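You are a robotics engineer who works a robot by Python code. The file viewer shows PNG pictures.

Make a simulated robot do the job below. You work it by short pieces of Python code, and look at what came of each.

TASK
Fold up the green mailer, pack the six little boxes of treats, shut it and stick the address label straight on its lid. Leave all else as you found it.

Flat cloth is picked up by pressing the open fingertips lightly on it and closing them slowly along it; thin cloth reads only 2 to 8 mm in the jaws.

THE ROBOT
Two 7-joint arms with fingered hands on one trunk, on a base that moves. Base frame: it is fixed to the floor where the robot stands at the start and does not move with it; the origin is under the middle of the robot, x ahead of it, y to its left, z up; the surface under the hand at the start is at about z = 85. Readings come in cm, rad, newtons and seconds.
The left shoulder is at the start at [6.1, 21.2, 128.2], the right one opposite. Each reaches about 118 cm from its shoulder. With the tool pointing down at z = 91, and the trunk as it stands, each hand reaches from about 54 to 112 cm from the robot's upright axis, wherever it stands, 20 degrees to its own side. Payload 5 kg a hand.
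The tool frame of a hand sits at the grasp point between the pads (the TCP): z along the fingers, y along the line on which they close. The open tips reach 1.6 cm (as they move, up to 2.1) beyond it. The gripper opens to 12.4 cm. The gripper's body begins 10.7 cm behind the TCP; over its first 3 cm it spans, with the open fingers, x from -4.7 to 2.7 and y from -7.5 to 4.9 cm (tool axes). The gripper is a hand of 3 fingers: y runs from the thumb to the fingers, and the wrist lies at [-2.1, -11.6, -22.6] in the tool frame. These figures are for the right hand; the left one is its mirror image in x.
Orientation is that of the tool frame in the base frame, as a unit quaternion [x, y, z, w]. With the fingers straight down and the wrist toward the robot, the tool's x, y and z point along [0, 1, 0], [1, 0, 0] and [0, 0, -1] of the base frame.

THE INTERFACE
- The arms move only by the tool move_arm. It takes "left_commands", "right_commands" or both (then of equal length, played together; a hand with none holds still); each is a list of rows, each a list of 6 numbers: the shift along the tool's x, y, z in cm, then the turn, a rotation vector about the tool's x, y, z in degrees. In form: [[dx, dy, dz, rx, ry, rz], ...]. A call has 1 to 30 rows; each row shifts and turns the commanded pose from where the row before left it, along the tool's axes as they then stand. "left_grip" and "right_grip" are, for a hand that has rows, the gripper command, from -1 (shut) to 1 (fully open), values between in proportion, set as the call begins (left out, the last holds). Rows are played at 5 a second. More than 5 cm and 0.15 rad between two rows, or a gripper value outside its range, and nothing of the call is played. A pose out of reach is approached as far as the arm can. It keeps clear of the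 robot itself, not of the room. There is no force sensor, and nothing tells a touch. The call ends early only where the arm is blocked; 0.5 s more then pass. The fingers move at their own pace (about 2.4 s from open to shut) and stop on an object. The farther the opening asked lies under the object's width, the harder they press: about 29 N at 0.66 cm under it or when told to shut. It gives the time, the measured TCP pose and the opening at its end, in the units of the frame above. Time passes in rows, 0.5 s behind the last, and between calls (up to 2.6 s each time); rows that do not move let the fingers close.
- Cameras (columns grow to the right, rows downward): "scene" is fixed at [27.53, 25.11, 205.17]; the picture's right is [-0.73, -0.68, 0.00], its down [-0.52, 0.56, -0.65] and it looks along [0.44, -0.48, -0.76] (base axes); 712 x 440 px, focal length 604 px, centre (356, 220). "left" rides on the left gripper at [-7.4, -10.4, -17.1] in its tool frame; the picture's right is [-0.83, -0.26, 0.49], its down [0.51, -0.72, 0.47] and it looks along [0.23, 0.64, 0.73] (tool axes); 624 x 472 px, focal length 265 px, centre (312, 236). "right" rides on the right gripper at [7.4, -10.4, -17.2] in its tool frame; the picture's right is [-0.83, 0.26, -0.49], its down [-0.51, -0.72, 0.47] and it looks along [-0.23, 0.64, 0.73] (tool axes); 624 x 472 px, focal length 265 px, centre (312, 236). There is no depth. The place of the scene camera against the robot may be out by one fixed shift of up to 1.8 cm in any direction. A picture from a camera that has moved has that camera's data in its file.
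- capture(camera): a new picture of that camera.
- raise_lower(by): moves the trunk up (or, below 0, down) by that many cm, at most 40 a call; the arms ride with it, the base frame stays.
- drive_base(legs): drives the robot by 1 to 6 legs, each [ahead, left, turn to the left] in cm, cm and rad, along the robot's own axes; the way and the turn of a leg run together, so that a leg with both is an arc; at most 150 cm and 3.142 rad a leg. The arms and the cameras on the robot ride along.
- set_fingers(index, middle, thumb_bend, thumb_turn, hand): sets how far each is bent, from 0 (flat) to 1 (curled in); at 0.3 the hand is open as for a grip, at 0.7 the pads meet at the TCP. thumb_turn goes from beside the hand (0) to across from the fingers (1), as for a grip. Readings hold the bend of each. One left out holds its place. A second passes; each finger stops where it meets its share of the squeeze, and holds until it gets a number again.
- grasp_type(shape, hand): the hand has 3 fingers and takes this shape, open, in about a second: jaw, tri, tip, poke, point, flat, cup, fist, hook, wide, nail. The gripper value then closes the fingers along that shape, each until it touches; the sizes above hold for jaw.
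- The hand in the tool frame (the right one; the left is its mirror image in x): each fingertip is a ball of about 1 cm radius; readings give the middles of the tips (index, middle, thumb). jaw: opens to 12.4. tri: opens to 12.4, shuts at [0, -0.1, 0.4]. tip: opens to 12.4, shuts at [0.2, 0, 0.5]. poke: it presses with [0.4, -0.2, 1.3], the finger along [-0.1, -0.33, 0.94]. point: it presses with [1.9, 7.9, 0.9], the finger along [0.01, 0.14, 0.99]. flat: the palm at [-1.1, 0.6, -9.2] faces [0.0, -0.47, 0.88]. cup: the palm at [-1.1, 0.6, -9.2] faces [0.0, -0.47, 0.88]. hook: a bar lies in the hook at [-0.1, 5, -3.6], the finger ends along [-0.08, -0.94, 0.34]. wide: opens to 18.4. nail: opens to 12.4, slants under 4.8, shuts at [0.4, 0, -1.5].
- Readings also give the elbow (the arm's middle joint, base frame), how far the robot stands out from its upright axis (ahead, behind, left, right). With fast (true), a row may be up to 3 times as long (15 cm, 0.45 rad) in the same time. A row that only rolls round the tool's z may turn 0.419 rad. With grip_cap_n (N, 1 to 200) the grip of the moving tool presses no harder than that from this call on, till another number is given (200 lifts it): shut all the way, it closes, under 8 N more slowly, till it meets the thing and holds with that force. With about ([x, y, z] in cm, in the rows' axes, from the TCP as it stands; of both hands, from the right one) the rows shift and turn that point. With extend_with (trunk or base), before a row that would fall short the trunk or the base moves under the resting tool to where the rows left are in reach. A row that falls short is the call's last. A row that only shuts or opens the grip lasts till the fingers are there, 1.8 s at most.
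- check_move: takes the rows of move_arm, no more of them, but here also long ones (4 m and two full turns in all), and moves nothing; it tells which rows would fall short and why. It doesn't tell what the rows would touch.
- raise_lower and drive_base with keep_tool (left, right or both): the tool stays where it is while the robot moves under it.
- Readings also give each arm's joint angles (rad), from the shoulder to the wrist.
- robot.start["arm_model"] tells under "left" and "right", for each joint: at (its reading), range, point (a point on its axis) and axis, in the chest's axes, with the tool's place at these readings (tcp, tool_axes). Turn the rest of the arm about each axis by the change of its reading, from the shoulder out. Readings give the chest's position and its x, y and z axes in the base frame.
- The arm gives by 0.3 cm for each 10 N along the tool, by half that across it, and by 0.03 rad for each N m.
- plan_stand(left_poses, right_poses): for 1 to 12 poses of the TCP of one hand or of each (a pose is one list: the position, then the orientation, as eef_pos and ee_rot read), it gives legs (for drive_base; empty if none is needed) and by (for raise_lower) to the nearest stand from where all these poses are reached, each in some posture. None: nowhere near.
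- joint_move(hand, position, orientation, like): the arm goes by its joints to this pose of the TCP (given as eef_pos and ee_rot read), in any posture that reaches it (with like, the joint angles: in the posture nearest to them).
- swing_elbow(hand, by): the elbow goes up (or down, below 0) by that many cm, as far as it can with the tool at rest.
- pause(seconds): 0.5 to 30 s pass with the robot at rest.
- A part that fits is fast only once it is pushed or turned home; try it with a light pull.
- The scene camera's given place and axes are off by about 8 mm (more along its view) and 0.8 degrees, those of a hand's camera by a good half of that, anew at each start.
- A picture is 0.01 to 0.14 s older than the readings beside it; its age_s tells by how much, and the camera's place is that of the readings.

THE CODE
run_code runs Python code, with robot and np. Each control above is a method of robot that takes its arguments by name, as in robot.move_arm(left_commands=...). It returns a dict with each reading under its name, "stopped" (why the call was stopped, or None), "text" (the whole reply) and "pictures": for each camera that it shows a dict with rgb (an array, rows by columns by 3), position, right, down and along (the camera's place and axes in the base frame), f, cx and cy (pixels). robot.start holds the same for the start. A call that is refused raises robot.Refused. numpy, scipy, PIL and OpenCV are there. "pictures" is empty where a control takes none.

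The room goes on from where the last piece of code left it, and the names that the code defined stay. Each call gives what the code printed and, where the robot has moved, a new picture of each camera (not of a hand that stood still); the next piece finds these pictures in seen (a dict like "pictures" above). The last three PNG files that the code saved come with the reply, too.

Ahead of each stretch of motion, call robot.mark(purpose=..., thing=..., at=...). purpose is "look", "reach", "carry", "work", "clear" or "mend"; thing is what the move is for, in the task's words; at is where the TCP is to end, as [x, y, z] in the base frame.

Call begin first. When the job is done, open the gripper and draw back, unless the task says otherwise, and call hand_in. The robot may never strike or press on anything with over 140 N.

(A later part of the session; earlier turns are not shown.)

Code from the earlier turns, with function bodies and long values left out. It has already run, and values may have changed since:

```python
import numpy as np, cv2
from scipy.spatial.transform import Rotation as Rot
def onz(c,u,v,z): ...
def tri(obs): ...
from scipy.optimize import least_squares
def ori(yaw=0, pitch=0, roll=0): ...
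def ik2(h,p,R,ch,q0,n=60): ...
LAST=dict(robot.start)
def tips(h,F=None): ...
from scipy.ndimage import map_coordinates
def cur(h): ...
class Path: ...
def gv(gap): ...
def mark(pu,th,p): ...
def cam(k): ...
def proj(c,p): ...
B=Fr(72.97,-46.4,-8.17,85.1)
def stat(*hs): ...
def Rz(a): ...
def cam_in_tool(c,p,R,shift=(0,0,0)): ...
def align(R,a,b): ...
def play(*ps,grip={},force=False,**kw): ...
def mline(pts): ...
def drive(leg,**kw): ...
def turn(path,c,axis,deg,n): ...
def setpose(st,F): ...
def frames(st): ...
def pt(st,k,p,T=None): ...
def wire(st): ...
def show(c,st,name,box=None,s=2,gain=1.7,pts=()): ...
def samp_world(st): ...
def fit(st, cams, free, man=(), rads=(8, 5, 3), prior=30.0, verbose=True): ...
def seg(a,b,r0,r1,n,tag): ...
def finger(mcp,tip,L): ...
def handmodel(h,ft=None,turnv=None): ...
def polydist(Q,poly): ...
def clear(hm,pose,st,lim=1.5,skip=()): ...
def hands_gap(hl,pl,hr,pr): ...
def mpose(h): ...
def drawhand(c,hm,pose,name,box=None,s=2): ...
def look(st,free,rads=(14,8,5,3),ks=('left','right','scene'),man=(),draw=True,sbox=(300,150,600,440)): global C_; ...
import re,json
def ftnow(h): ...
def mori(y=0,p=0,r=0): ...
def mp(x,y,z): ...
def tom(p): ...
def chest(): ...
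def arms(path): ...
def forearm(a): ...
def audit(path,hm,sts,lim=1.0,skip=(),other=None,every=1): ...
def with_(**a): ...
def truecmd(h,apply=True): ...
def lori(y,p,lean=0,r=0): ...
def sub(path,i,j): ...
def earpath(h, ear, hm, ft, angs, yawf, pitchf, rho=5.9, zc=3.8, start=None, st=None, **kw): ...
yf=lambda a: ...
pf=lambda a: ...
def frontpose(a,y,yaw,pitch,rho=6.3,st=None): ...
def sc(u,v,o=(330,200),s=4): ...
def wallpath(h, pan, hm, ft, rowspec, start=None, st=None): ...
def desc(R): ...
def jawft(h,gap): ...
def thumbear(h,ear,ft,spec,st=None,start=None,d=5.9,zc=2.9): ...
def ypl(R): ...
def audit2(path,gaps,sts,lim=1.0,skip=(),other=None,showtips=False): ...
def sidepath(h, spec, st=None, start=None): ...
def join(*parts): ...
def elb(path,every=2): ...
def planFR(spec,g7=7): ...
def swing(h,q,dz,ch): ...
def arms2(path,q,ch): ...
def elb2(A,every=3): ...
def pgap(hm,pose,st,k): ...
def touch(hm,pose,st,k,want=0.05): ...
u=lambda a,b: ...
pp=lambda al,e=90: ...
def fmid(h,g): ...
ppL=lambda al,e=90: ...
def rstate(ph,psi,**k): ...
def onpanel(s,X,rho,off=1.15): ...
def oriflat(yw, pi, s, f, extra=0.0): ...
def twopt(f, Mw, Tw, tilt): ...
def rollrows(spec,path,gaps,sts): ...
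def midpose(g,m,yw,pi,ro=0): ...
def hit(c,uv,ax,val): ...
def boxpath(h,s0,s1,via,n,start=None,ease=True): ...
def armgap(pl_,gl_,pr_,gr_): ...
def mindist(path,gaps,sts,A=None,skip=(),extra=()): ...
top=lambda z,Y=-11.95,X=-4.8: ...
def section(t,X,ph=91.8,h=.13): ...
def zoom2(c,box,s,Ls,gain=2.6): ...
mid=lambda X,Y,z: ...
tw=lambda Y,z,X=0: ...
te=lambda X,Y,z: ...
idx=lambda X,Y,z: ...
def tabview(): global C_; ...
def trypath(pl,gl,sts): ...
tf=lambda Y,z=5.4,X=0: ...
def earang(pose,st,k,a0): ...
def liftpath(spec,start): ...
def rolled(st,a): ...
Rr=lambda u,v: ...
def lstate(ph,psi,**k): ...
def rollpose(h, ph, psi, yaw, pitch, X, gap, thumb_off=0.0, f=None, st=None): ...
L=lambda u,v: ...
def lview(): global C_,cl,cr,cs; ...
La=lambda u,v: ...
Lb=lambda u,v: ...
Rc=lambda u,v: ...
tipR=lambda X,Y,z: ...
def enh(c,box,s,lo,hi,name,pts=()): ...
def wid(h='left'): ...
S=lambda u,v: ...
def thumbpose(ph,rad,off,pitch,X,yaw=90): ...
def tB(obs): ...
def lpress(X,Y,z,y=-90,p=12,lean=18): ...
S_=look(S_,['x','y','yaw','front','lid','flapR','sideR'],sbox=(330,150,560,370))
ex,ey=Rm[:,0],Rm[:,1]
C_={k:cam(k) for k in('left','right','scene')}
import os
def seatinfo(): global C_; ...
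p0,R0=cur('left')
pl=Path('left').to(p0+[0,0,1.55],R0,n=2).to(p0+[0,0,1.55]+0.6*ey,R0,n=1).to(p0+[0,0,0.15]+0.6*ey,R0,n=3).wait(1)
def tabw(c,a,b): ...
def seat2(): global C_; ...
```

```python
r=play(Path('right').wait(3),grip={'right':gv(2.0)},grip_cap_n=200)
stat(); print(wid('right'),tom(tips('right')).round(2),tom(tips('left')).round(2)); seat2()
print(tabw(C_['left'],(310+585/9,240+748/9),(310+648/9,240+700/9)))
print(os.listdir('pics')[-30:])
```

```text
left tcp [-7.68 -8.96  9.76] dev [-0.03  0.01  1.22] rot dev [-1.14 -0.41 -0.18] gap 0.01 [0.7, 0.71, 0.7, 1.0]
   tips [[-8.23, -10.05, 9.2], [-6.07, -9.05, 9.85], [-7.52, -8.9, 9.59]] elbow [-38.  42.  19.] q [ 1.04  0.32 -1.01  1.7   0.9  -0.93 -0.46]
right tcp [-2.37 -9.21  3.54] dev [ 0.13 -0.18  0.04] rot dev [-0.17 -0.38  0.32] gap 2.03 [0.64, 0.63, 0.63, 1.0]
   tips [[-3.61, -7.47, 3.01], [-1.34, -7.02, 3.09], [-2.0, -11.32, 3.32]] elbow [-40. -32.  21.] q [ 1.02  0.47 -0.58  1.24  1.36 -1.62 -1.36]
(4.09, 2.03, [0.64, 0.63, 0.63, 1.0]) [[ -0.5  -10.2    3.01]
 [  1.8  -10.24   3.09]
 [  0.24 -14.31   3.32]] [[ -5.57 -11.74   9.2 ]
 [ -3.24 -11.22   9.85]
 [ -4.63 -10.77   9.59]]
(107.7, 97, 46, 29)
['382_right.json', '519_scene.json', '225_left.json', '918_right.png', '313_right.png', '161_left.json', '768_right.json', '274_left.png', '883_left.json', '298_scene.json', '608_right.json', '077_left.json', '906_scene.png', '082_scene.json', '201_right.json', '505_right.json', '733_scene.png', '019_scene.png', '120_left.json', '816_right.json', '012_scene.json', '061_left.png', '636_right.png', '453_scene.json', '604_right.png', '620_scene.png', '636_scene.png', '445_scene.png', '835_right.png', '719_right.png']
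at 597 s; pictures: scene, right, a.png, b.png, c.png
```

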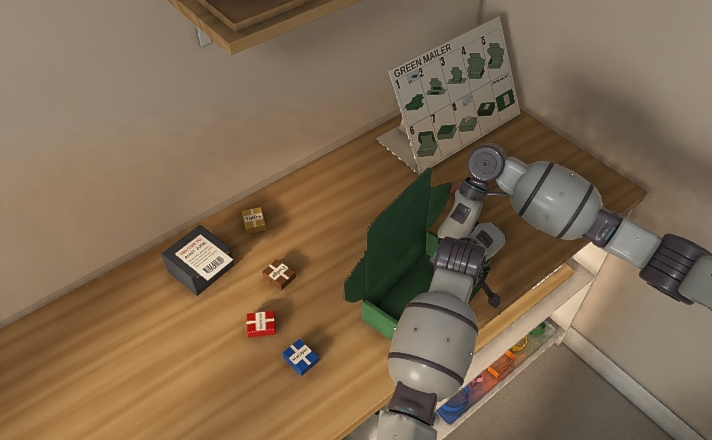

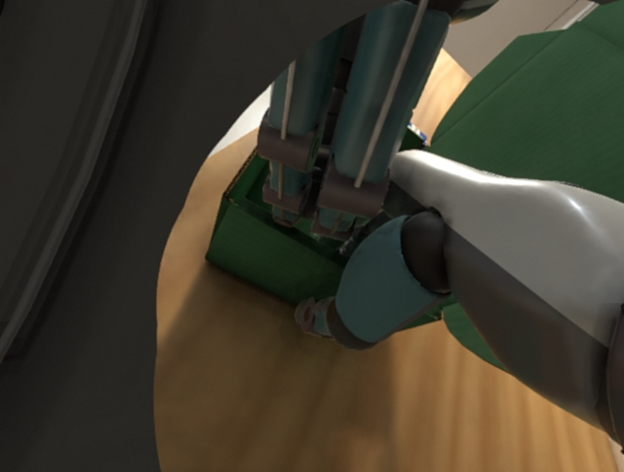

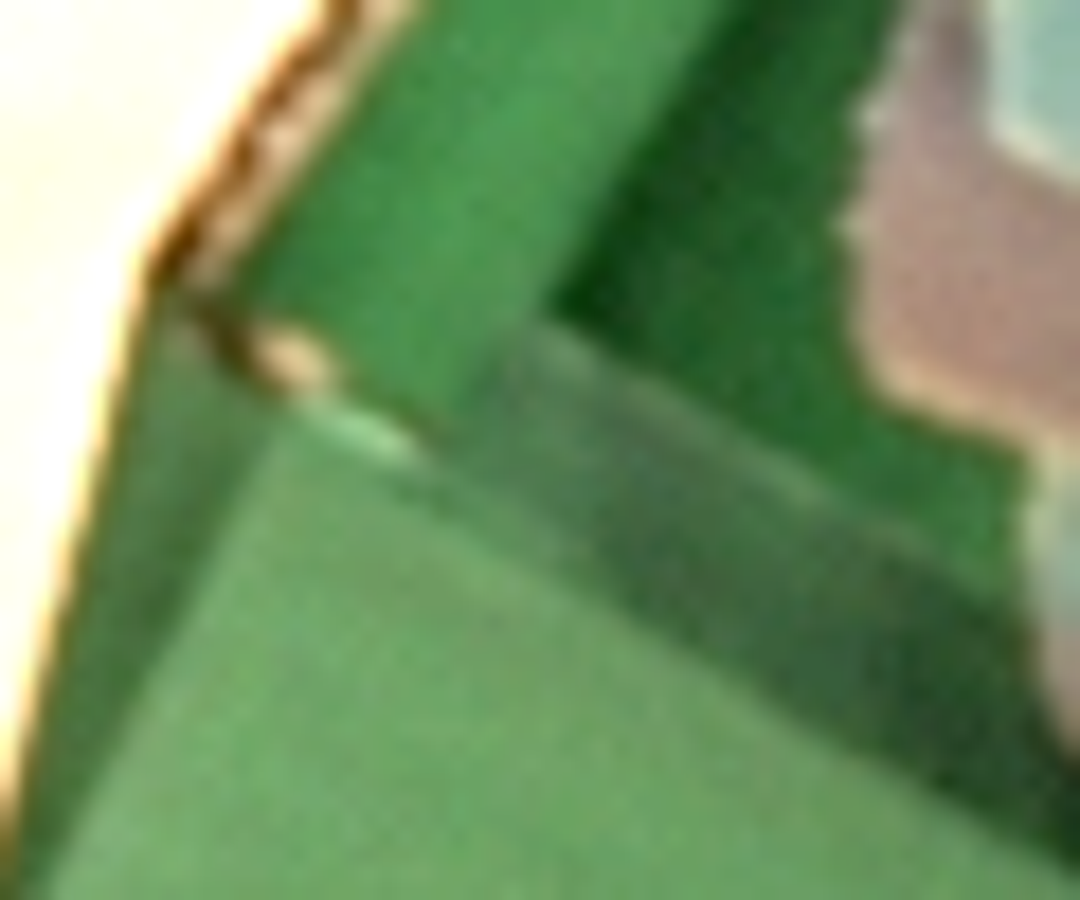

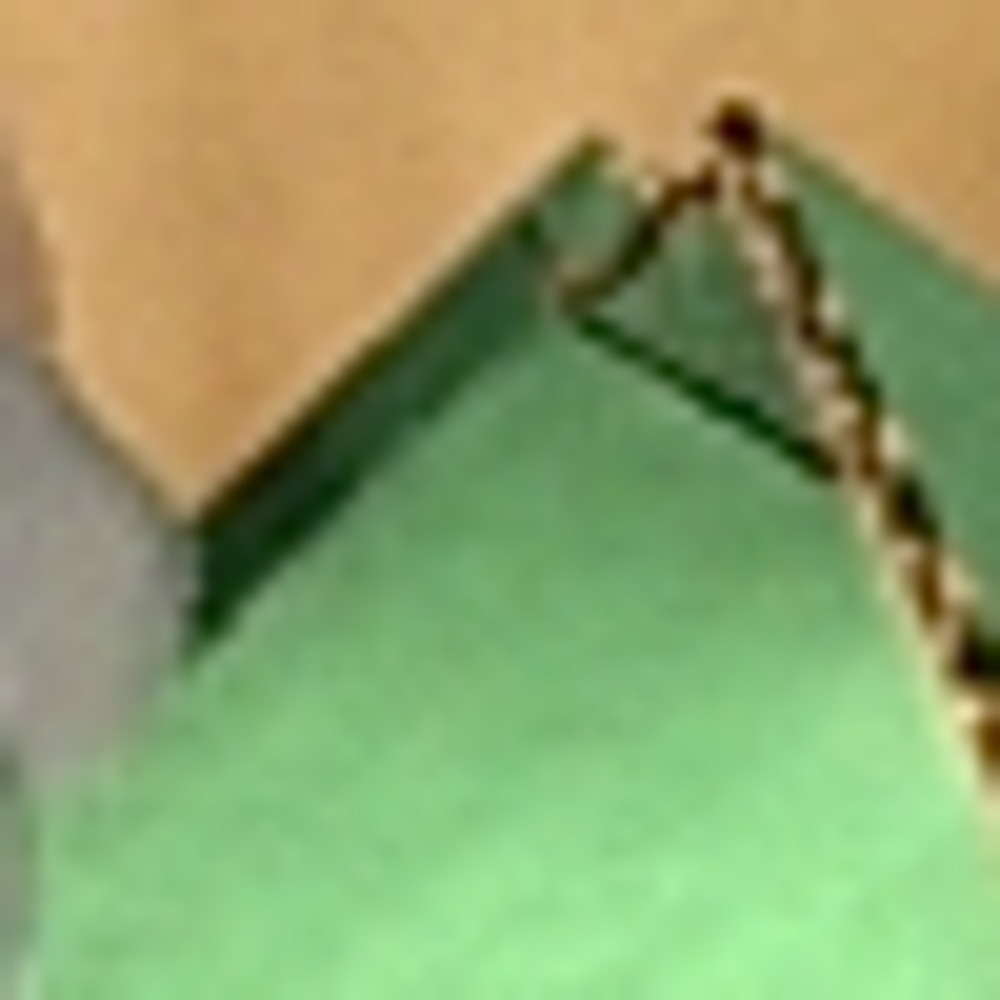

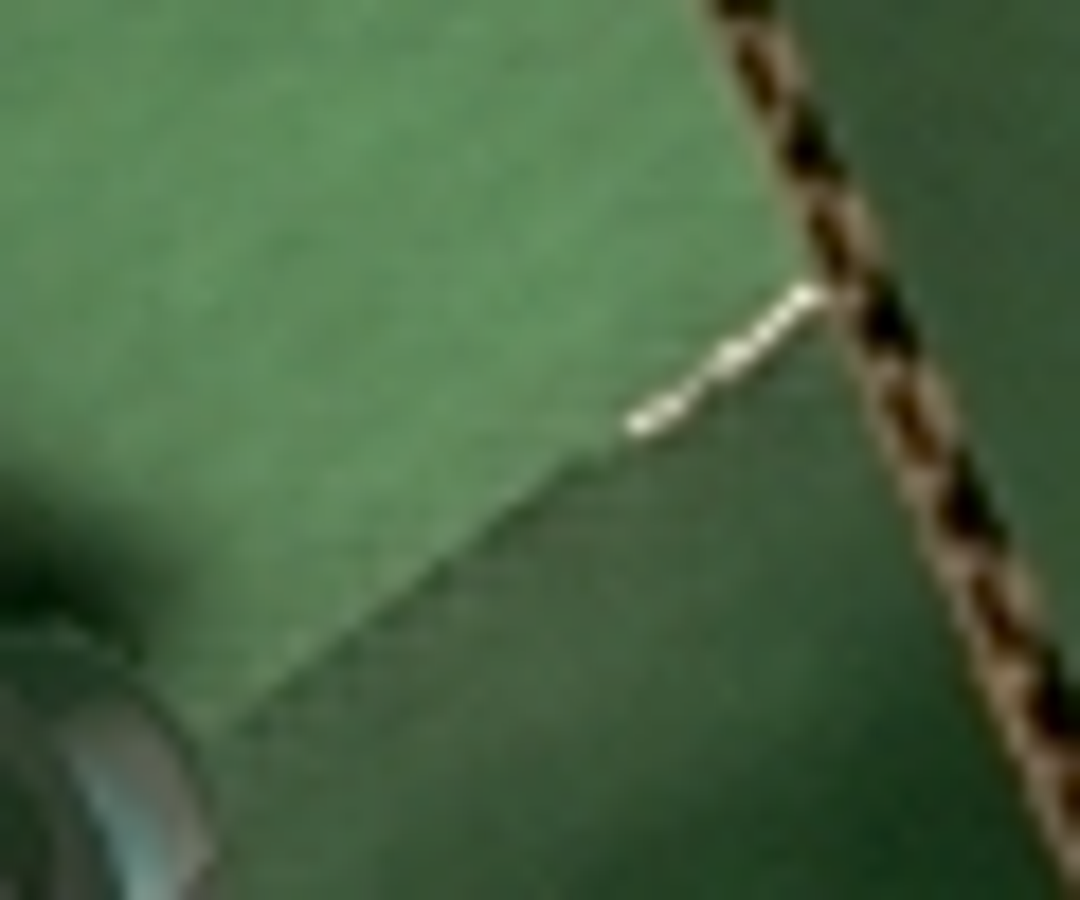

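```python
fs=sorted(f for f in os.listdir('pics') if f.endswith('_right.json'))
print(fs[-40:])
print(open('pics/'+fs[-1]).read()[:600])
for f in fs[-42:]:
    j=json.load(open('pics/'+f)); 
    pos=j.get('position') or j.get('camera',{}).get('position')
    print(f,B.l(pos).round(1) if pos else list(j))
```

```text
['826_right.json', '828_right.json', '831_right.json', '832_right.json', '833_right.json', '834_right.json', '835_right.json', '836_right.json', '837_right.json', '838_right.json', '839_right.json', '841_right.json', '846_right.json', '848_right.json', '850_right.json', '853_right.json', '857_right.json', '859_right.json', '863_right.json', '865_right.json', '871_right.json', '873_right.json', '878_right.json', '880_right.json', '884_right.json', '886_right.json', '890_right.json', '892_right.json', '896_right.json', '898_right.json', '904_right.json', '906_right.json', '910_right.json', '912_right.json', '916_right.json', '918_right.json', '922_right.json', '924_right.json', '928_right.json', '930_right.json']
{"position": [62.35, -65.92, 105.75], "right": [0.8144, 0.302, 0.4956], "down": [0.5429, -0.6979, -0.4671], "along": [0.2048, 0.6495, -0.7324], "f": 265.4, "cx": 312.0, "cy": 236.0, "age_s": 0.031}
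819_right.json [-23.3   0.8  21.2]
822_right.json [-23.2   0.9  21.6]
826_right.json [-23.4   0.7  21.2]
828_right.json [-23.4   0.7  21.2]
831_right.json [-23.5   1.   21.2]
832_right.json [-23.1   1.1  21.4]
833_right.json [-23.1   1.1  21.4]
834_right.json [-23.1   1.1  21.4]
835_right.json [-23.1   1.1  21.4]
836_right.json [-23.1   1.1  21.4]
837_right.json [-23.1   1.1  21.4]
838_right.json [-23.1   1.1  21.4]
839_right.json [-23.1   1.1  21.4]
841_right.json [-23.1   1.1  21.4]
846_right.json [-23.1   0.4  23.6]
848_right.json [-23.1   0.4  23.6]
850_right.json [-23.1   0.4  23.6]
853_right.json [-23.1   0.4  23.6]
857_right.json [ -7.  -34.1  15.1]
859_right.json [ -7.  -34.1  15.1]
863_right.json [ -8.2 -21.   24.1]
865_right.json [ -8.2 -21.   24.1]
871_right.json [ -7.7 -20.9  20.6]
873_right.json [ -7.7 -20.9  20.6]
878_right.json [ -7.6 -20.8  20.5]
880_right.json [ -7.6 -20.8  20.5]
884_right.json [ -7.7 -20.7  20.5]
886_right.json [ -7.7 -20.7  20.5]
890_right.json [ -7.7 -20.7  20.6]
892_right.json [ -7.7 -20.7  20.6]
896_right.json [ -7.7 -20.7  20.5]
898_right.json [ -7.7 -20.7  20.5]
904_right.json [ -7.6 -20.8  20.7]
906_right.json [ -7.6 -20.8  20.7]
910_right.json [ -7.7 -20.7  20.6]
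912_right.json [ -7.7 -20.7  20.6]
916_right.json [ -7.7 -20.7  20.5]
918_right.json [ -7.7 -20.7  20.5]
922_right.json [ -7.6 -20.8  20.6]
924_right.json [ -7.6 -20.8  20.6]
928_right.json [ -7.7 -20.8  20.6]
930_right.json [ -7.7 -20.8  20.7]
at 597 s; pictures: none, as the robot has not moved
```

```python
from PIL import Image
ims=[]
for n in (826,831,833,841,846,853):
    im=np.array(Image.open('pics/%d_right.png'%n).convert('RGB')).astype(float)
    cr_=im[245:355,215:315]; ims.append(np.array(Image.fromarray((cr_*255/90).clip(0,255).astype('uint8')).resize((500,550),Image.BICUBIC)))
Image.fromarray(np.vstack([np.hstack(ims[:3]),np.hstack(ims[3:])])).save('a.png')
enh(C_['left'],(309,245,409,355),5,0,90,'b.png')
```

```text
at 597 s; pictures: a.png, b.png
```

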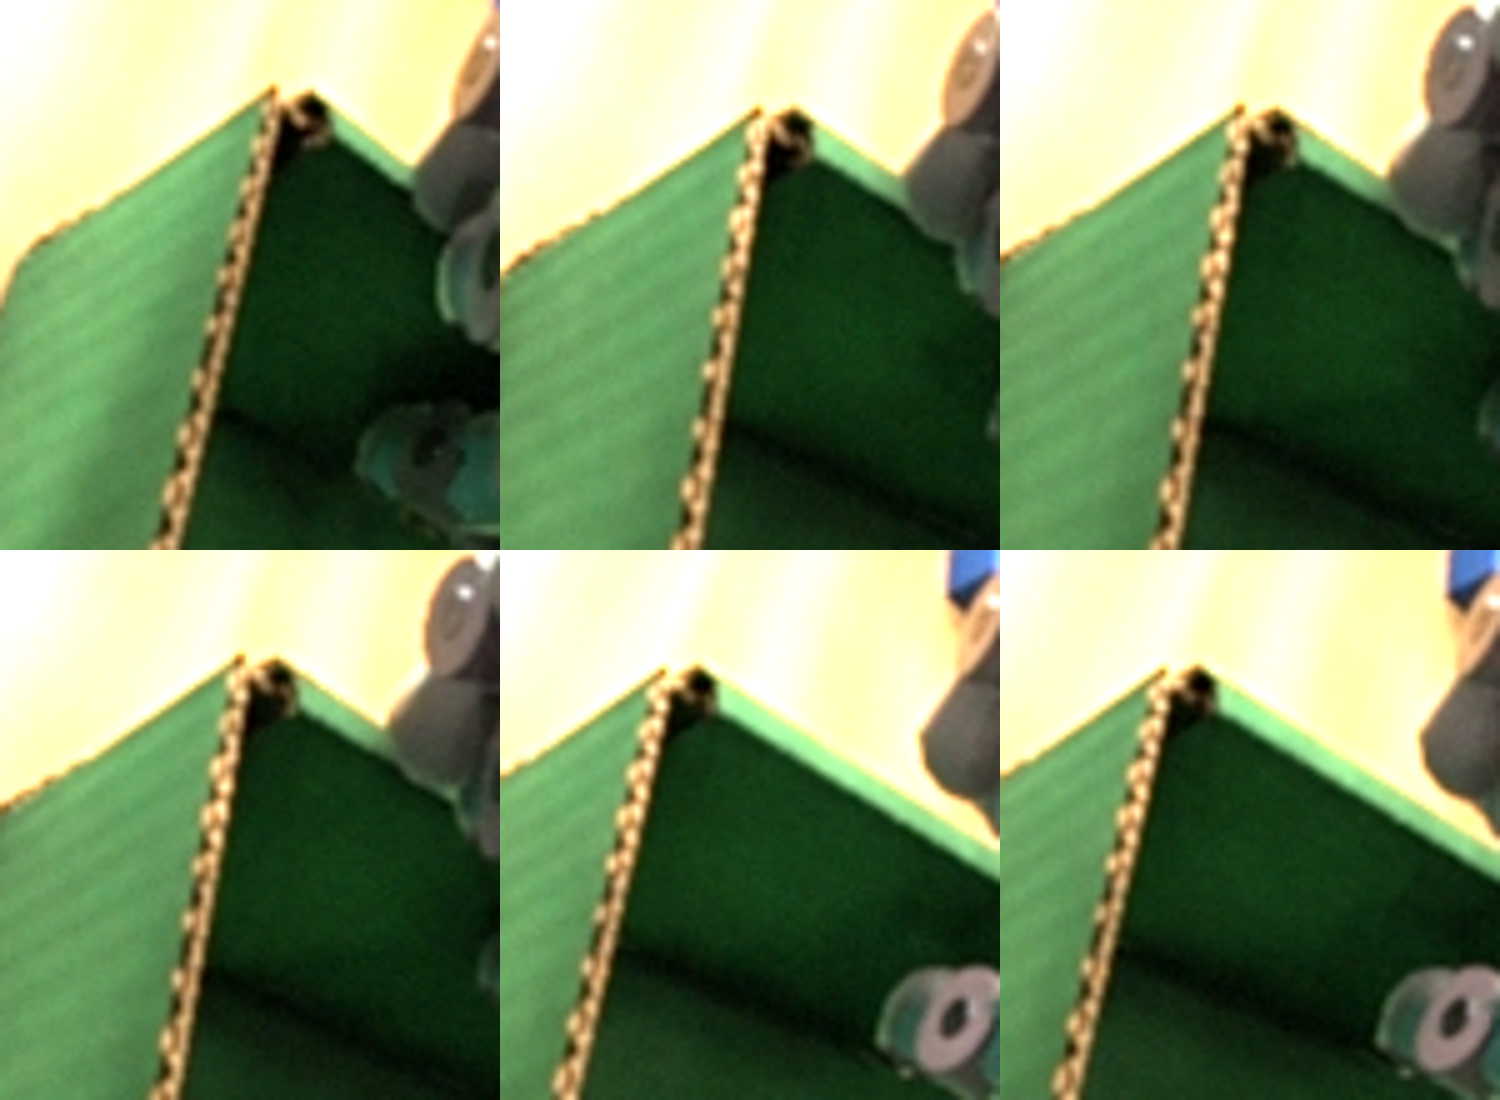

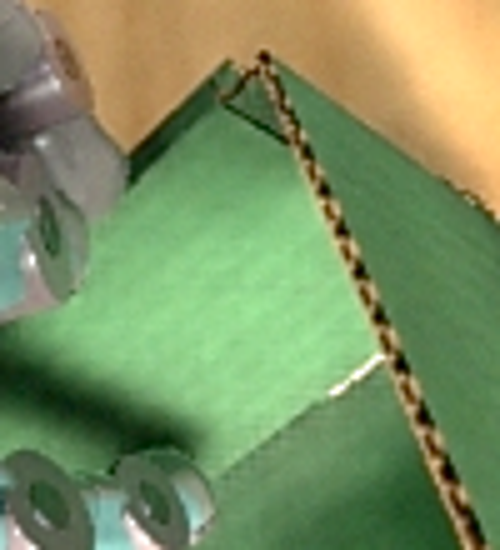

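```python
pl=Path('left').by([0,0,1.3],n=3).by([0,0,2.2]+0.6*ey,n=2)
mark('clear','right inner wall of the green mailer',pl.P[-1][0])
r=play(pl)
stat(); print(wid('right'),tom(tips('right')).round(2),tom(tips('left')).round(2))
C_={k:cam(k) for k in('left','right','scene')}
enh(C_['right'],(200,160,360,300),7,0,90,'a.png'); enh(C_['left'],(290,240,420,370),8,0,90,'b.png')
```

```text
left tcp [-7.95 -8.31 11.95] dev [-0.17  0.07 -0.09] rot dev [-0.11 -0.14 -0.25] gap 0.01 [0.7, 0.71, 0.7, 1.0]
   tips [[-8.5, -9.39, 11.38], [-6.42, -8.45, 12.18], [-7.78, -8.3, 11.99]] elbow [-38.  43.  20.] q [ 1.06  0.33 -1.    1.73  0.91 -0.98 -0.44]
right tcp [-2.27 -9.18  3.36] dev [ 0.22 -0.14 -0.14] rot dev [-0.06 -0.36  0.32] gap 2.03 [0.64, 0.63, 0.63, 1.0]
   tips [[-3.51, -7.43, 2.83], [-1.25, -6.98, 2.91], [-1.91, -11.29, 3.13]] elbow [-40. -32.  21.] q [ 1.02  0.47 -0.58  1.24  1.36 -1.63 -1.35]
(4.09, 2.03, [0.64, 0.63, 0.63, 1.0]) [[ -0.4  -10.19   2.83]
 [  1.91 -10.23   2.91]
 [  0.34 -14.29   3.13]] [[ -5.69 -11.04  11.38]
 [ -3.46 -10.56  12.18]
 [ -4.76 -10.13  11.99]]
at 602 s; pictures: scene, left, a.png, b.png
```

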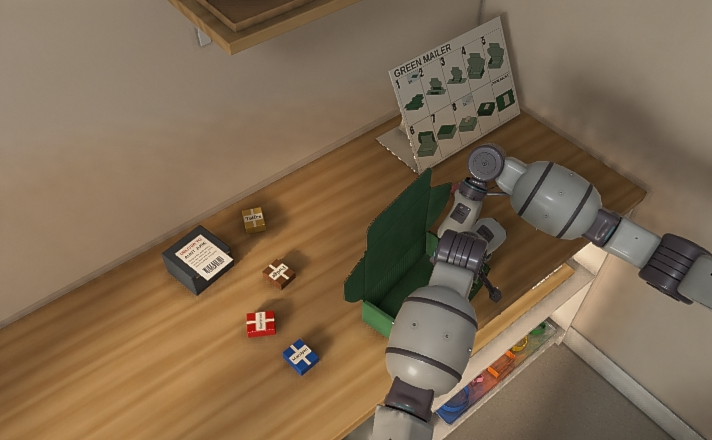

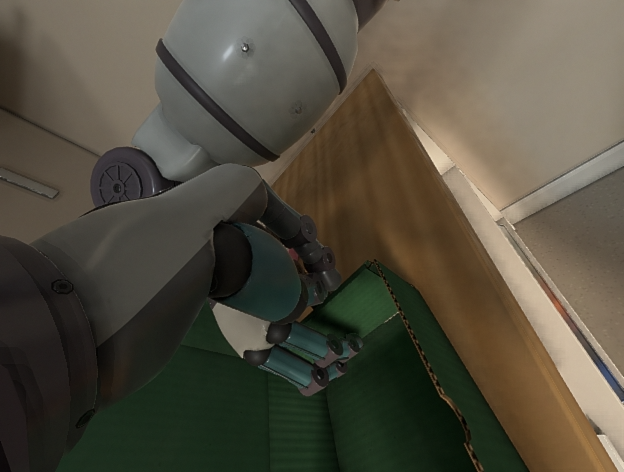

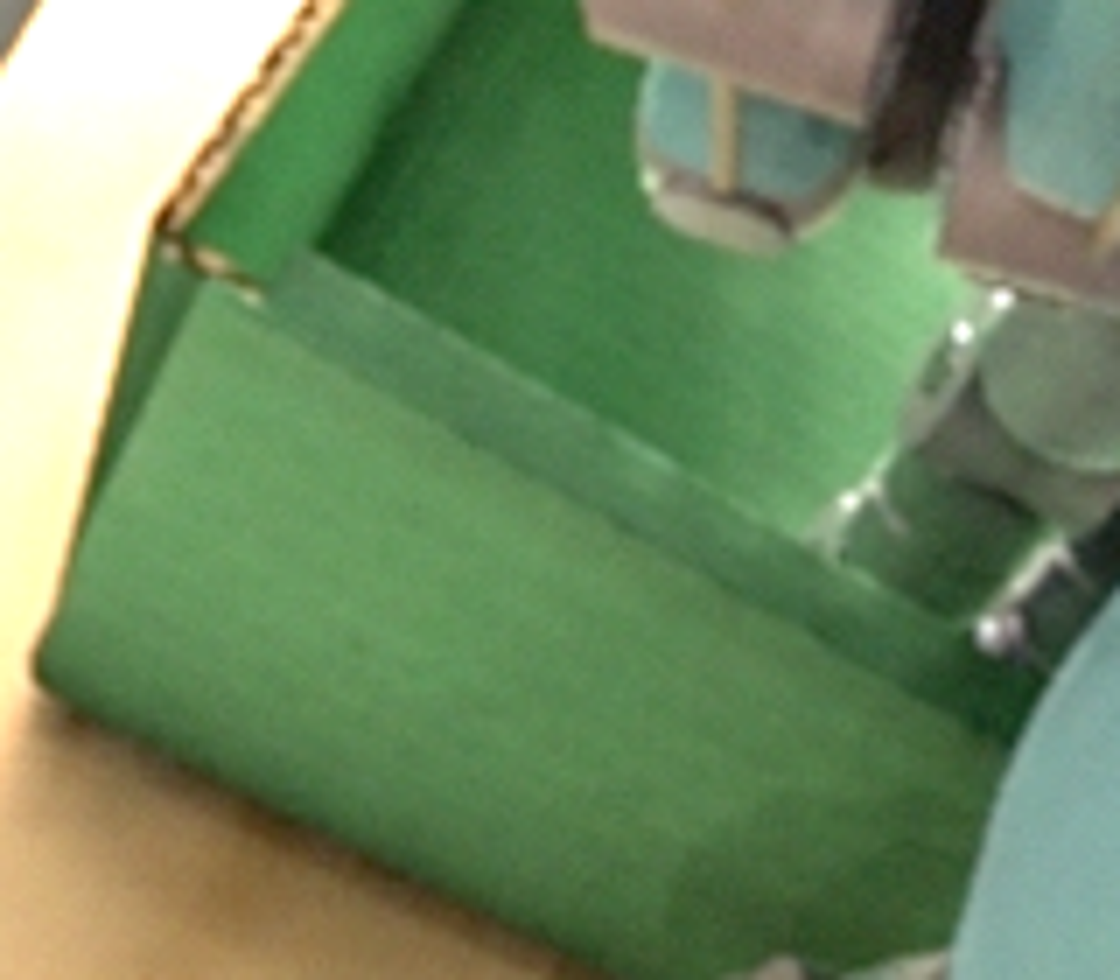

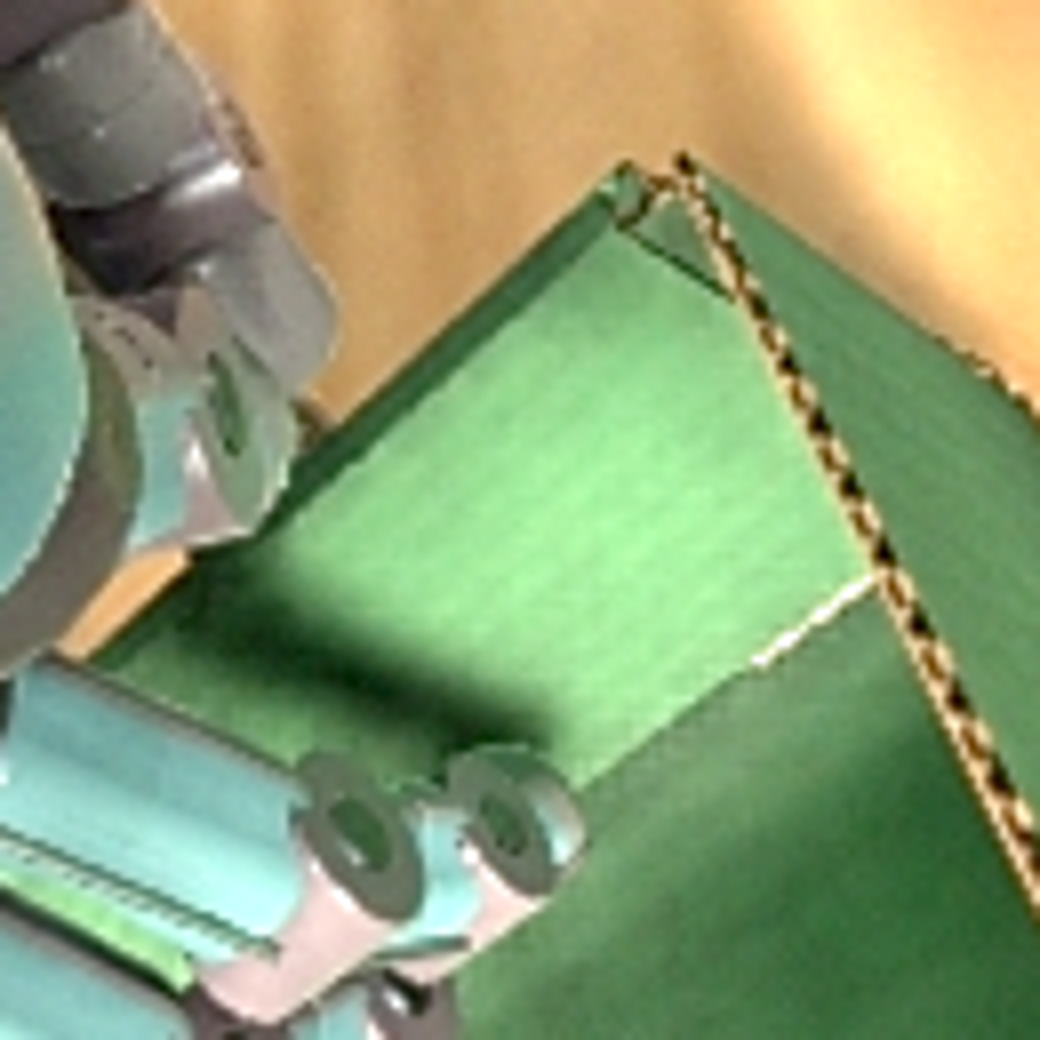

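```python
print({k:v for k,v in LAST.items() if 'robot' in k or 'chest' in k or 'stands' in k})
sc=[cam('scene') for i in range(6)]; cS=dict(sc[0]); cS['rgb']=np.mean([c['rgb'].astype(float) for c in sc],0).round().astype('uint8')
enh(cS,(150,190,330,390),6,0,200,'a.png'); enh(cS,(435,135,515,210),12,0,200,'b.png')
```

```text
{'robot x, y, heading': [-1.34, -26.88, -0.139], 'stands out': [83.5, 26.0, 42.7, 50.1], 'chest position': [-0.17, -27.11, 135.36], 'chest axes': [[0.9609, -0.1371, -0.2404], [0.1413, 0.99, 0.0], [0.2379, -0.034, 0.9707]]}
at 603 s; pictures: a.png, b.png
```

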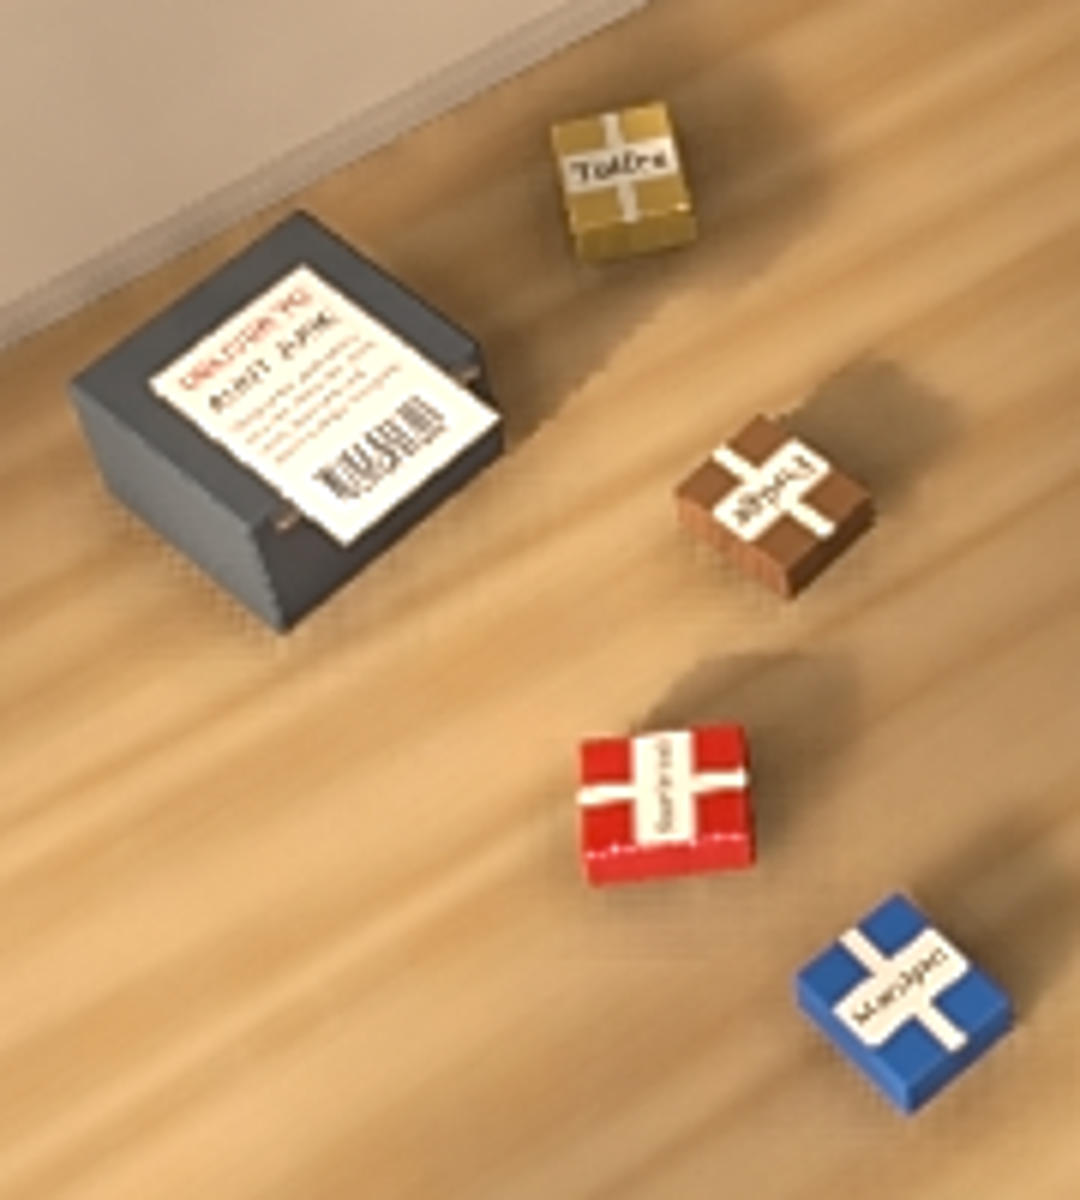

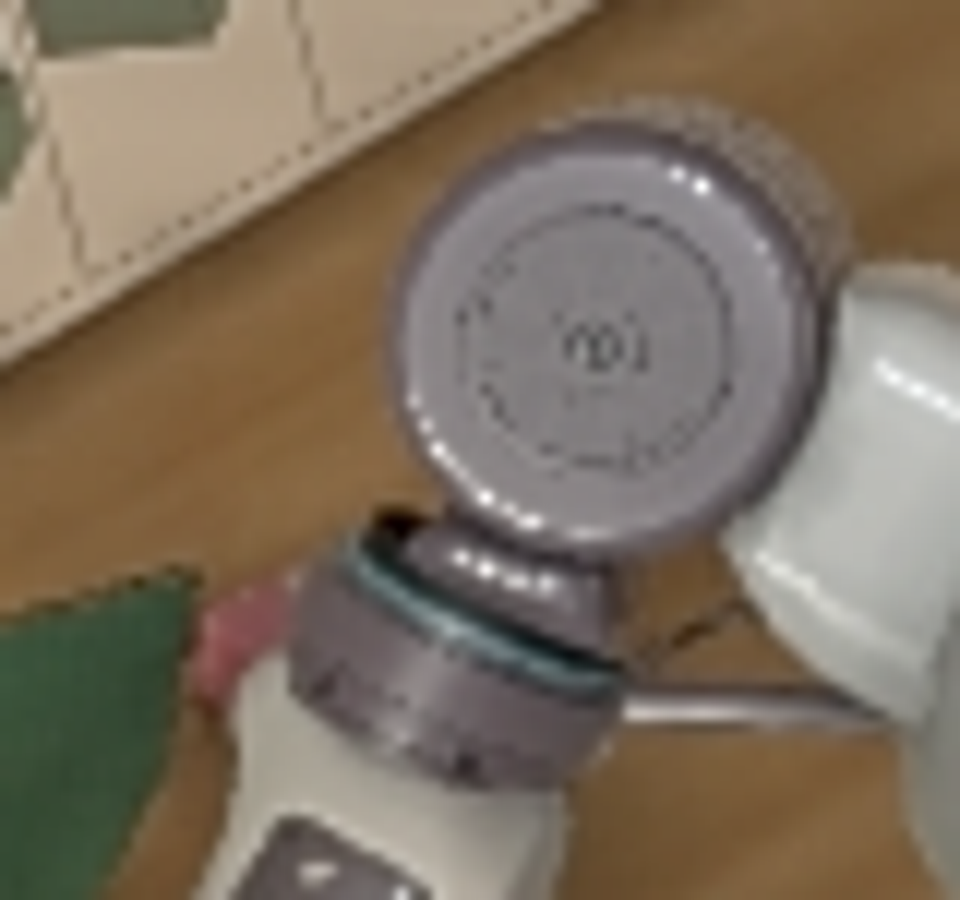

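```python
def cub(v):
    x,y,yaw,a,b,h=v; R=Rz(yaw); q=np.array([[1,1],[1,-1],[-1,-1],[-1,1]])*[a/2,b/2]
    t=np.c_[q,np.full(4,h)]@R.T+[x,y,0]; bt=t.copy(); bt[:,2]=0; return t,bt
def cubfit(c,top,bot,v0):
    top=np.array(top,float); bot=np.array(bot,float)
    def f(v):
        t,b=cub(v); U=proj(c,B.w(t)); V=proj(c,B.w(b)); r=[]
        for p in top: r+=list(U[np.linalg.norm(U-p,axis=1).argmin()]-p)
        for p in bot: r+=list(V[np.linalg.norm(V-p,axis=1).argmin()]-p)
        return r
    R_=least_squares(f,v0); return R_.x,np.abs(R_.fun).max()
def px(l,s,o): return np.array(l,float)/s+o
TR={}
for nm,top,bot,v0 in (('toffee',[(551,125),(663,101),(692,207),(573,232)],[(578,262),(696,238)],(39.3,21,-20,6.3,5,2.8)),
 ('fudge',[(675,490),(765,412),(873,495),(785,568)],[(790,598),(876,520),(681,518)],(21.3,25.4,10,6.3,5,2.8)),
 ('raspberry',[(578,738),(745,720),(753,835),(584,857)],[(590,887),(757,865)],(12.5,36.3,-33,5,6.3,2.8)),
 ('marzipan',[(797,983),(898,890),(1010,1000),(907,1085)],[(909,1113),(1011,1025),(801,1010)],(-0.3,33.7,0,6.3,5,2.8))):
    v,e=cubfit(cS,px(top,6,(150,190)),px(bot,6,(150,190)),v0); TR[nm]=v; print(nm,v.round(2),round(e,1))
fs=sorted(f for f in os.listdir('pics') if f.endswith('_scene.png') and 800<int(f[:3])<855)
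ims=[np.array(Image.open('pics/'+f).convert('RGB')).astype(float) for f in fs[-8:]]; print(fs[-8:])
cOld=dict(cS); cOld['rgb']=np.mean(ims,0).round().astype('uint8')
enh(cOld,(435,135,515,210),12,0,200,'b.png')
```

```text
toffee [ 39.93  20.46 -22.81   6.27   5.03   2.02] 0.2
fudge [21.65 24.87 11.08  6.09  4.95  1.94] 0.5
raspberry [ 12.79  35.8  -30.46   5.09   6.24   2.18] 0.2
marzipan [ 0.46 33.69  6.6   5.9   4.95  2.13] 0.6
['827_scene.png', '828_scene.png', '839_scene.png', '842_scene.png', '847_scene.png', '848_scene.png', '851_scene.png', '853_scene.png']
at 603 s; pictures: b.png
```

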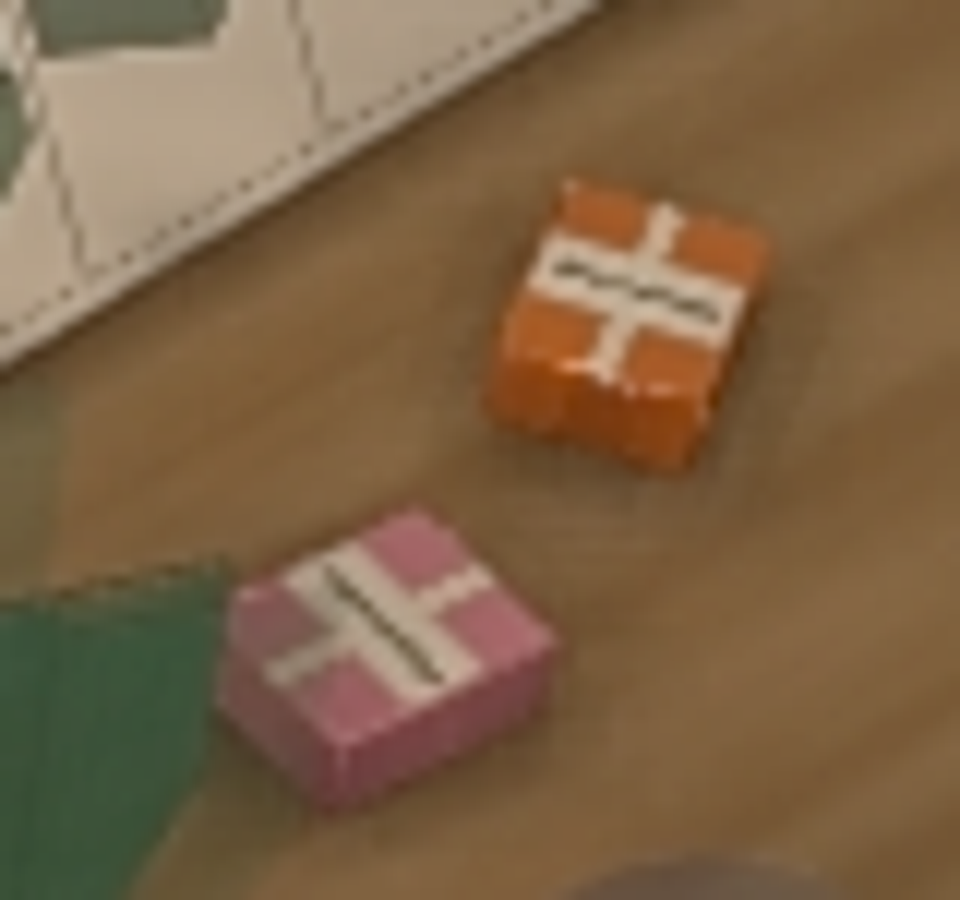

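```python
for nm,top,bot,v0 in (('pink',[(232,597),(415,503),(560,640),(345,745)],[(333,815),(215,700),(548,700)],(12.9,-29.9,0,5,6.3,2.2)),
 ('orange',[(567,172),(775,235),(708,400),(500,342)],[(480,410),(685,478)],(16.8,-42.4,28,5,6.3,2.2))):
    v,e=cubfit(cOld,px(top,12,(435,135)),px(bot,12,(435,135)),v0); TR[nm]=v; print(nm,v.round(2),round(e,1))
v,e=cubfit(cS,px([(68,385),(298,208),(482,350),(252,530)],6,(150,190)),px([(285,633),(108,487),(505,452)],6,(150,190)),(37,36,10,12,12,7)); print('block',v.round(2),e); BLK=v
for uv in px([(148,381),(303,263),(503,418),(346,547)],6,(150,190)): print(B.l(onz(cS,*uv,85.1+v[5]+0.05)).round(2))
print(B.l(np.r_[LAST['robot x, y, heading'][:2],85.1]),B.l(LAST['chest position']))
```

```text
pink [ 12.92 -30.32  -5.79   4.61   5.95   2.56] 1.1
orange [ 17.02 -42.77  27.59   5.01   6.14   2.42] 0.3
block [35.65 38.43 11.03 10.95 11.61  6.89] 0.4343589074628653
[38.02 42.71  6.94]
[39.51 35.02  6.94]
[27.83 32.82  6.94]
[26.31 40.62  6.94]
[-76.33   8.76   0.  ] [-75.14   8.7   50.26]
at 603 s; pictures: none, as the robot has not moved
```

```python
S_.update(sideR=90,spineR=90,innerR=90,earFR=89,earBR=89,front=86.5)
def env(h,gap,pitch,z=2.25):
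    hm=handmodel(h,jawft(h,gap),1.0); R=ori(0,pitch); C=hm[0]@R.T+[0,0,z]; r=hm[1]
    back=(C[:,0]+r).max(); lo=C[:,2]<8.0; 
    fr=np.where(lo,C[:,0]-r,np.where(C[:,2]-r<8.0,C[:,0]-np.sqrt(np.maximum(0,r*r-(C[:,2]-8.0)**2)),99)).min()
    return round(back,2),hm[2][(C[:,0]+r).argmax()],round(fr,2)
for g in (5,6,6.2,7.2):
    print(g,[(p,env('left',g,p)) for p in (-5,0,5,10)])
```

```text
5 [(-5, (np.float64(7.03), 'middle1', np.float64(-5.62))), (0, (np.float64(6.67), 'middle1', np.float64(-6.31))), (5, (np.float64(6.27), 'middle1', np.float64(-7.16))), (10, (np.float64(5.82), 'middle1', np.float64(-7.8)))]
6 [(-5, (np.float64(7.31), 'middle1', np.float64(-5.78))), (0, (np.float64(6.94), 'middle1', np.float64(-6.31))), (5, (np.float64(6.53), 'middle1', np.float64(-7.16))), (10, (np.float64(6.07), 'middle1', np.float64(-7.8)))]
6.2 [(-5, (np.float64(7.36), 'middle1', np.float64(-5.89))), (0, (np.float64(6.99), 'middle1', np.float64(-6.31))), (5, (np.float64(6.58), 'middle1', np.float64(-7.16))), (10, (np.float64(6.12), 'middle1', np.float64(-7.8)))]
7.2 [(-5, (np.float64(7.61), 'middle1', np.float64(-6.37))), (0, (np.float64(7.23), 'middle1', np.float64(-6.61))), (5, (np.float64(6.8), 'middle1', np.float64(-7.16))), (10, (np.float64(6.46), 'middle2', np.float64(-7.8)))]
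at 603 s; pictures: none, as the robot has not moved
```

```python
for uv in px([(0,348),(320,176),(645,3),(0,318),(590,0)],6,(150,190)): print(B.l(onz(cS,*uv,85.1)).round(2))
def W4(p,R): return list(B.w(p).round(2))+list(Rot.from_matrix(B.R@R).as_quat().round(4))
GY={'marzipan':6.6,'fudge':11.1,'toffee':-22.8,'raspberry':-30.5,'pink':-5.8,'orange':27.6}
Lp=[W4([*TR[k][:2],2.0],ori(GY[k],0)) for k in('marzipan','fudge','raspberry','toffee')]+[W4(mp(-.4,y,z),mori(0,0)) for y in(0.2,6.4) for z in (2.2,13)]
Rp=[W4([*TR[k][:2],2.0],ori(GY[k],0)) for k in('pink','orange')]+[W4(mp(-.4,-6.2,z),mori(0,0)) for z in (2.2,13)]
print(robot.plan_stand(left_poses=Lp,right_poses=Rp)['text'])
```

```text
[49.14 45.38 -0.  ]
[49.16 30.21  0.  ]
[49.09 13.53  0.  ]
[50.6  44.65  0.  ]
[50.8  15.38  0.  ]
legs: [[15.0, 0.0, 0.0]]
by: -20.0
at 603 s; pictures: scene
```

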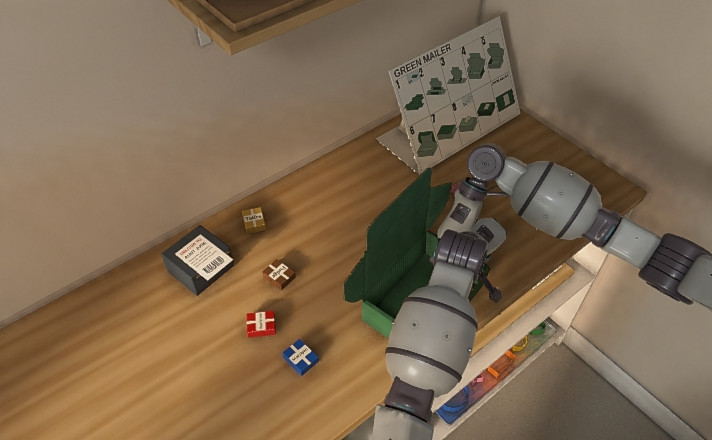

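```python
def ikat(h,p,R,d,q0=None):
    ch=chest(); ch=(ch[0]+B.R@[d,0,0],ch[1]); q=np.array(LAST[h+'_joint angles']) if q0 is None else q0
    q,e,pts,m=ik2(h,B.w(p),B.R@R,ch,q,n=200); P=B.l(pts); return q.round(2),round(e,4),round(m,2),P[3].round(0),round(float(np.linalg.norm(P[5]-P[1])),1)
for d in (10,12,14,16):
    print('d',d)
    for h,p,R in (('left',[*TR['toffee'][:2],2.],ori(-22.8,0)),('left',[*TR['toffee'][:2],2.],ori(-22.8,7)),('left',mp(-.4,0.2,2.2),mori(0,0)),('left',mp(-.4,0.2,13),mori(0,0)),('left',[*TR['marzipan'][:2],2.],ori(6.6,0)),('right',mp(-.4,-6.2,2.2),mori(0,0)),('right',[*TR['orange'][:2],2.],ori(27.6,0))):
        print('  ',h,np.round(p,0),ikat(h,p,R,d))
```

```text
d 10
   left [40. 20.  2.] (array([ 1.51,  0.04, -1.6 ,  0.13,  1.91, -0.69, -0.49]), np.float64(0.1842), np.float64(0.1), array([-18.,  37.,  37.]), 90.7)
   left [40. 20.  2.] (array([ 1.49,  0.02, -1.41,  0.08,  1.86, -0.6 , -0.63]), np.float64(0.1558), np.float64(0.04), array([-18.,  36.,  34.]), 91.1)
   left [-6.  3.  2.] (array([ 0.6 ,  0.11, -0.75,  1.91, -0.21, -1.73,  0.9 ]), np.float64(0.0003), np.float64(0.28), array([-44.,  33.,   6.]), 58.9)
   left [-6.  3. 13.] (array([ 0.76,  0.1 , -0.76,  2.02, -0.11, -1.95,  0.9 ]), np.float64(0.0004), np.float64(0.06), array([-37.,  32.,  10.]), 55.2)
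   left [ 0. 34.  2.] (array([ 0.59,  0.67, -0.5 ,  1.94,  0.35, -1.37,  0.74]), np.float64(0.0), np.float64(0.57), array([-47.,  58.,  15.]), 57.9)
   right [-4. -4.  2.] (array([ 0.5 ,  0.45, -0.46,  2.04,  0.31, -1.43,  0.41]), np.float64(0.0002), np.float64(0.47), array([-49., -32.,   8.]), 54.3)
   right [ 17. -43.   2.] (array([ 0.96,  0.68, -0.32,  1.  ,  1.12, -1.14, -0.69]), np.float64(0.0), np.float64(0.87), array([-36., -42.,  23.]), 84.1)
d 12
   left [40. 20.  2.] (array([ 1.52,  0.02, -1.58,  0.11,  1.88, -0.7 , -0.49]), np.float64(0.1344), np.float64(0.07), array([-16.,  37.,  37.]), 90.8)
   left [40. 20.  2.] (array([ 1.46,  0.07, -1.02,  0.22,  1.32, -0.61, -0.47]), np.float64(0.0167), np.float64(0.19), array([-15.,  27.,  37.]), 92.2)
   left [-6.  3.  2.] (array([ 0.57,  0.11, -0.76,  1.96, -0.22, -1.75,  0.91]), np.float64(0.0004), np.float64(0.26), array([-43.,  33.,   5.]), 57.4)
   left [-6.  3. 13.] (array([ 0.74,  0.1 , -0.77,  2.06, -0.12, -1.98,  0.91]), np.float64(0.0005), np.float64(0.03), array([-36.,  32.,   9.]), 53.6)
   left [ 0. 34.  2.] (array([ 0.55,  0.69, -0.5 ,  1.99,  0.34, -1.38,  0.76]), np.float64(0.0), np.float64(0.52), array([-47.,  59.,  15.]), 56.1)
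   right [-4. -4.  2.] (array([ 0.47,  0.46, -0.46,  2.09,  0.3 , -1.44,  0.42]), np.float64(0.0003), np.float64(0.42), array([-48., -32.,   8.]), 52.5)
   right [ 17. -43.   2.] (array([ 0.9 ,  0.71, -0.3 ,  1.09,  1.12, -1.14, -0.65]), np.float64(0.0), np.float64(0.87), array([-36., -43.,  23.]), 82.5)
d 14
   left [40. 20.  2.] (array([ 1.48,  0.06, -1.03,  0.24,  1.22, -0.74, -0.38]), np.float64(0.0178), np.float64(0.2), array([-13.,  27.,  38.]), 92.2)
   left [40. 20.  2.] (array([ 1.33,  0.14, -0.71,  0.5 ,  0.89, -0.73, -0.31]), np.float64(0.0003), np.float64(0.47), array([-16.,  34.,  30.]), 90.9)
   left [-6.  3.  2.] (array([ 0.55,  0.12, -0.78,  2.  , -0.24, -1.76,  0.91]), np.float64(0.0005), np.float64(0.24), array([-42.,  33.,   5.]), 55.9)
   left [-6.  3. 13.] (array([ 0.71,  0.11, -0.79,  2.1 , -0.14, -2.  ,  0.91]), np.float64(0.0006), np.float64(0.01), array([-35.,  32.,   8.]), 52.0)
   left [ 0. 34.  2.] (array([ 0.51,  0.71, -0.49,  2.04,  0.33, -1.39,  0.78]), np.float64(0.0), np.float64(0.47), array([-46.,  60.,  15.]), 54.4)
   right [-4. -4.  2.] (array([ 0.43,  0.47, -0.45,  2.14,  0.29, -1.45,  0.43]), np.float64(0.0003), np.float64(0.38), array([-48., -33.,   8.]), 50.8)
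   right [ 17. -43.   2.] (array([ 0.84,  0.74, -0.28,  1.17,  1.13, -1.14, -0.62]), np.float64(0.0), np.float64(0.86), array([-36., -44.,  22.]), 80.8)
d 16
   left [40. 20.  2.] (array([ 1.36,  0.13, -0.74,  0.5 ,  0.86, -0.85, -0.25]), np.float64(0.0002), np.float64(0.47), array([-13.,  34.,  31.]), 90.9)
   left [40. 20.  2.] (array([ 1.26,  0.2 , -0.72,  0.69,  0.83, -0.78, -0.19]), np.float64(0.0006), np.float64(0.6), array([-16.,  37.,  27.]), 89.0)
   left [-6.  3.  2.] (array([ 0.52,  0.13, -0.79,  2.04, -0.26, -1.78,  0.92]), np.float64(0.0006), np.float64(0.23), array([-42.,  33.,   4.]), 54.4)
   left [-6.  3. 13.] (array([ 0.63,  0.05, -0.75,  2.14, -0.25, -2.01,  0.82]), np.float64(0.0013), np.float64(0.0), array([-36.,  30.,   7.]), 50.4)
   left [ 0. 34.  2.] (array([ 0.48,  0.74, -0.48,  2.09,  0.33, -1.4 ,  0.8 ]), np.float64(0.0), np.float64(0.43), array([-46.,  61.,  15.]), 52.6)
   right [-4. -4.  2.] (array([ 0.39,  0.48, -0.45,  2.18,  0.27, -1.46,  0.44]), np.float64(0.0004), np.float64(0.33), array([-47., -33.,   8.]), 49.0)
   right [ 17. -43.   2.] (array([ 0.78,  0.77, -0.26,  1.24,  1.14, -1.14, -0.59]), np.float64(0.0), np.float64(0.87), array([-36., -45.,  22.]), 79.1)
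at 603 s; pictures: none, as the robot has not moved
```

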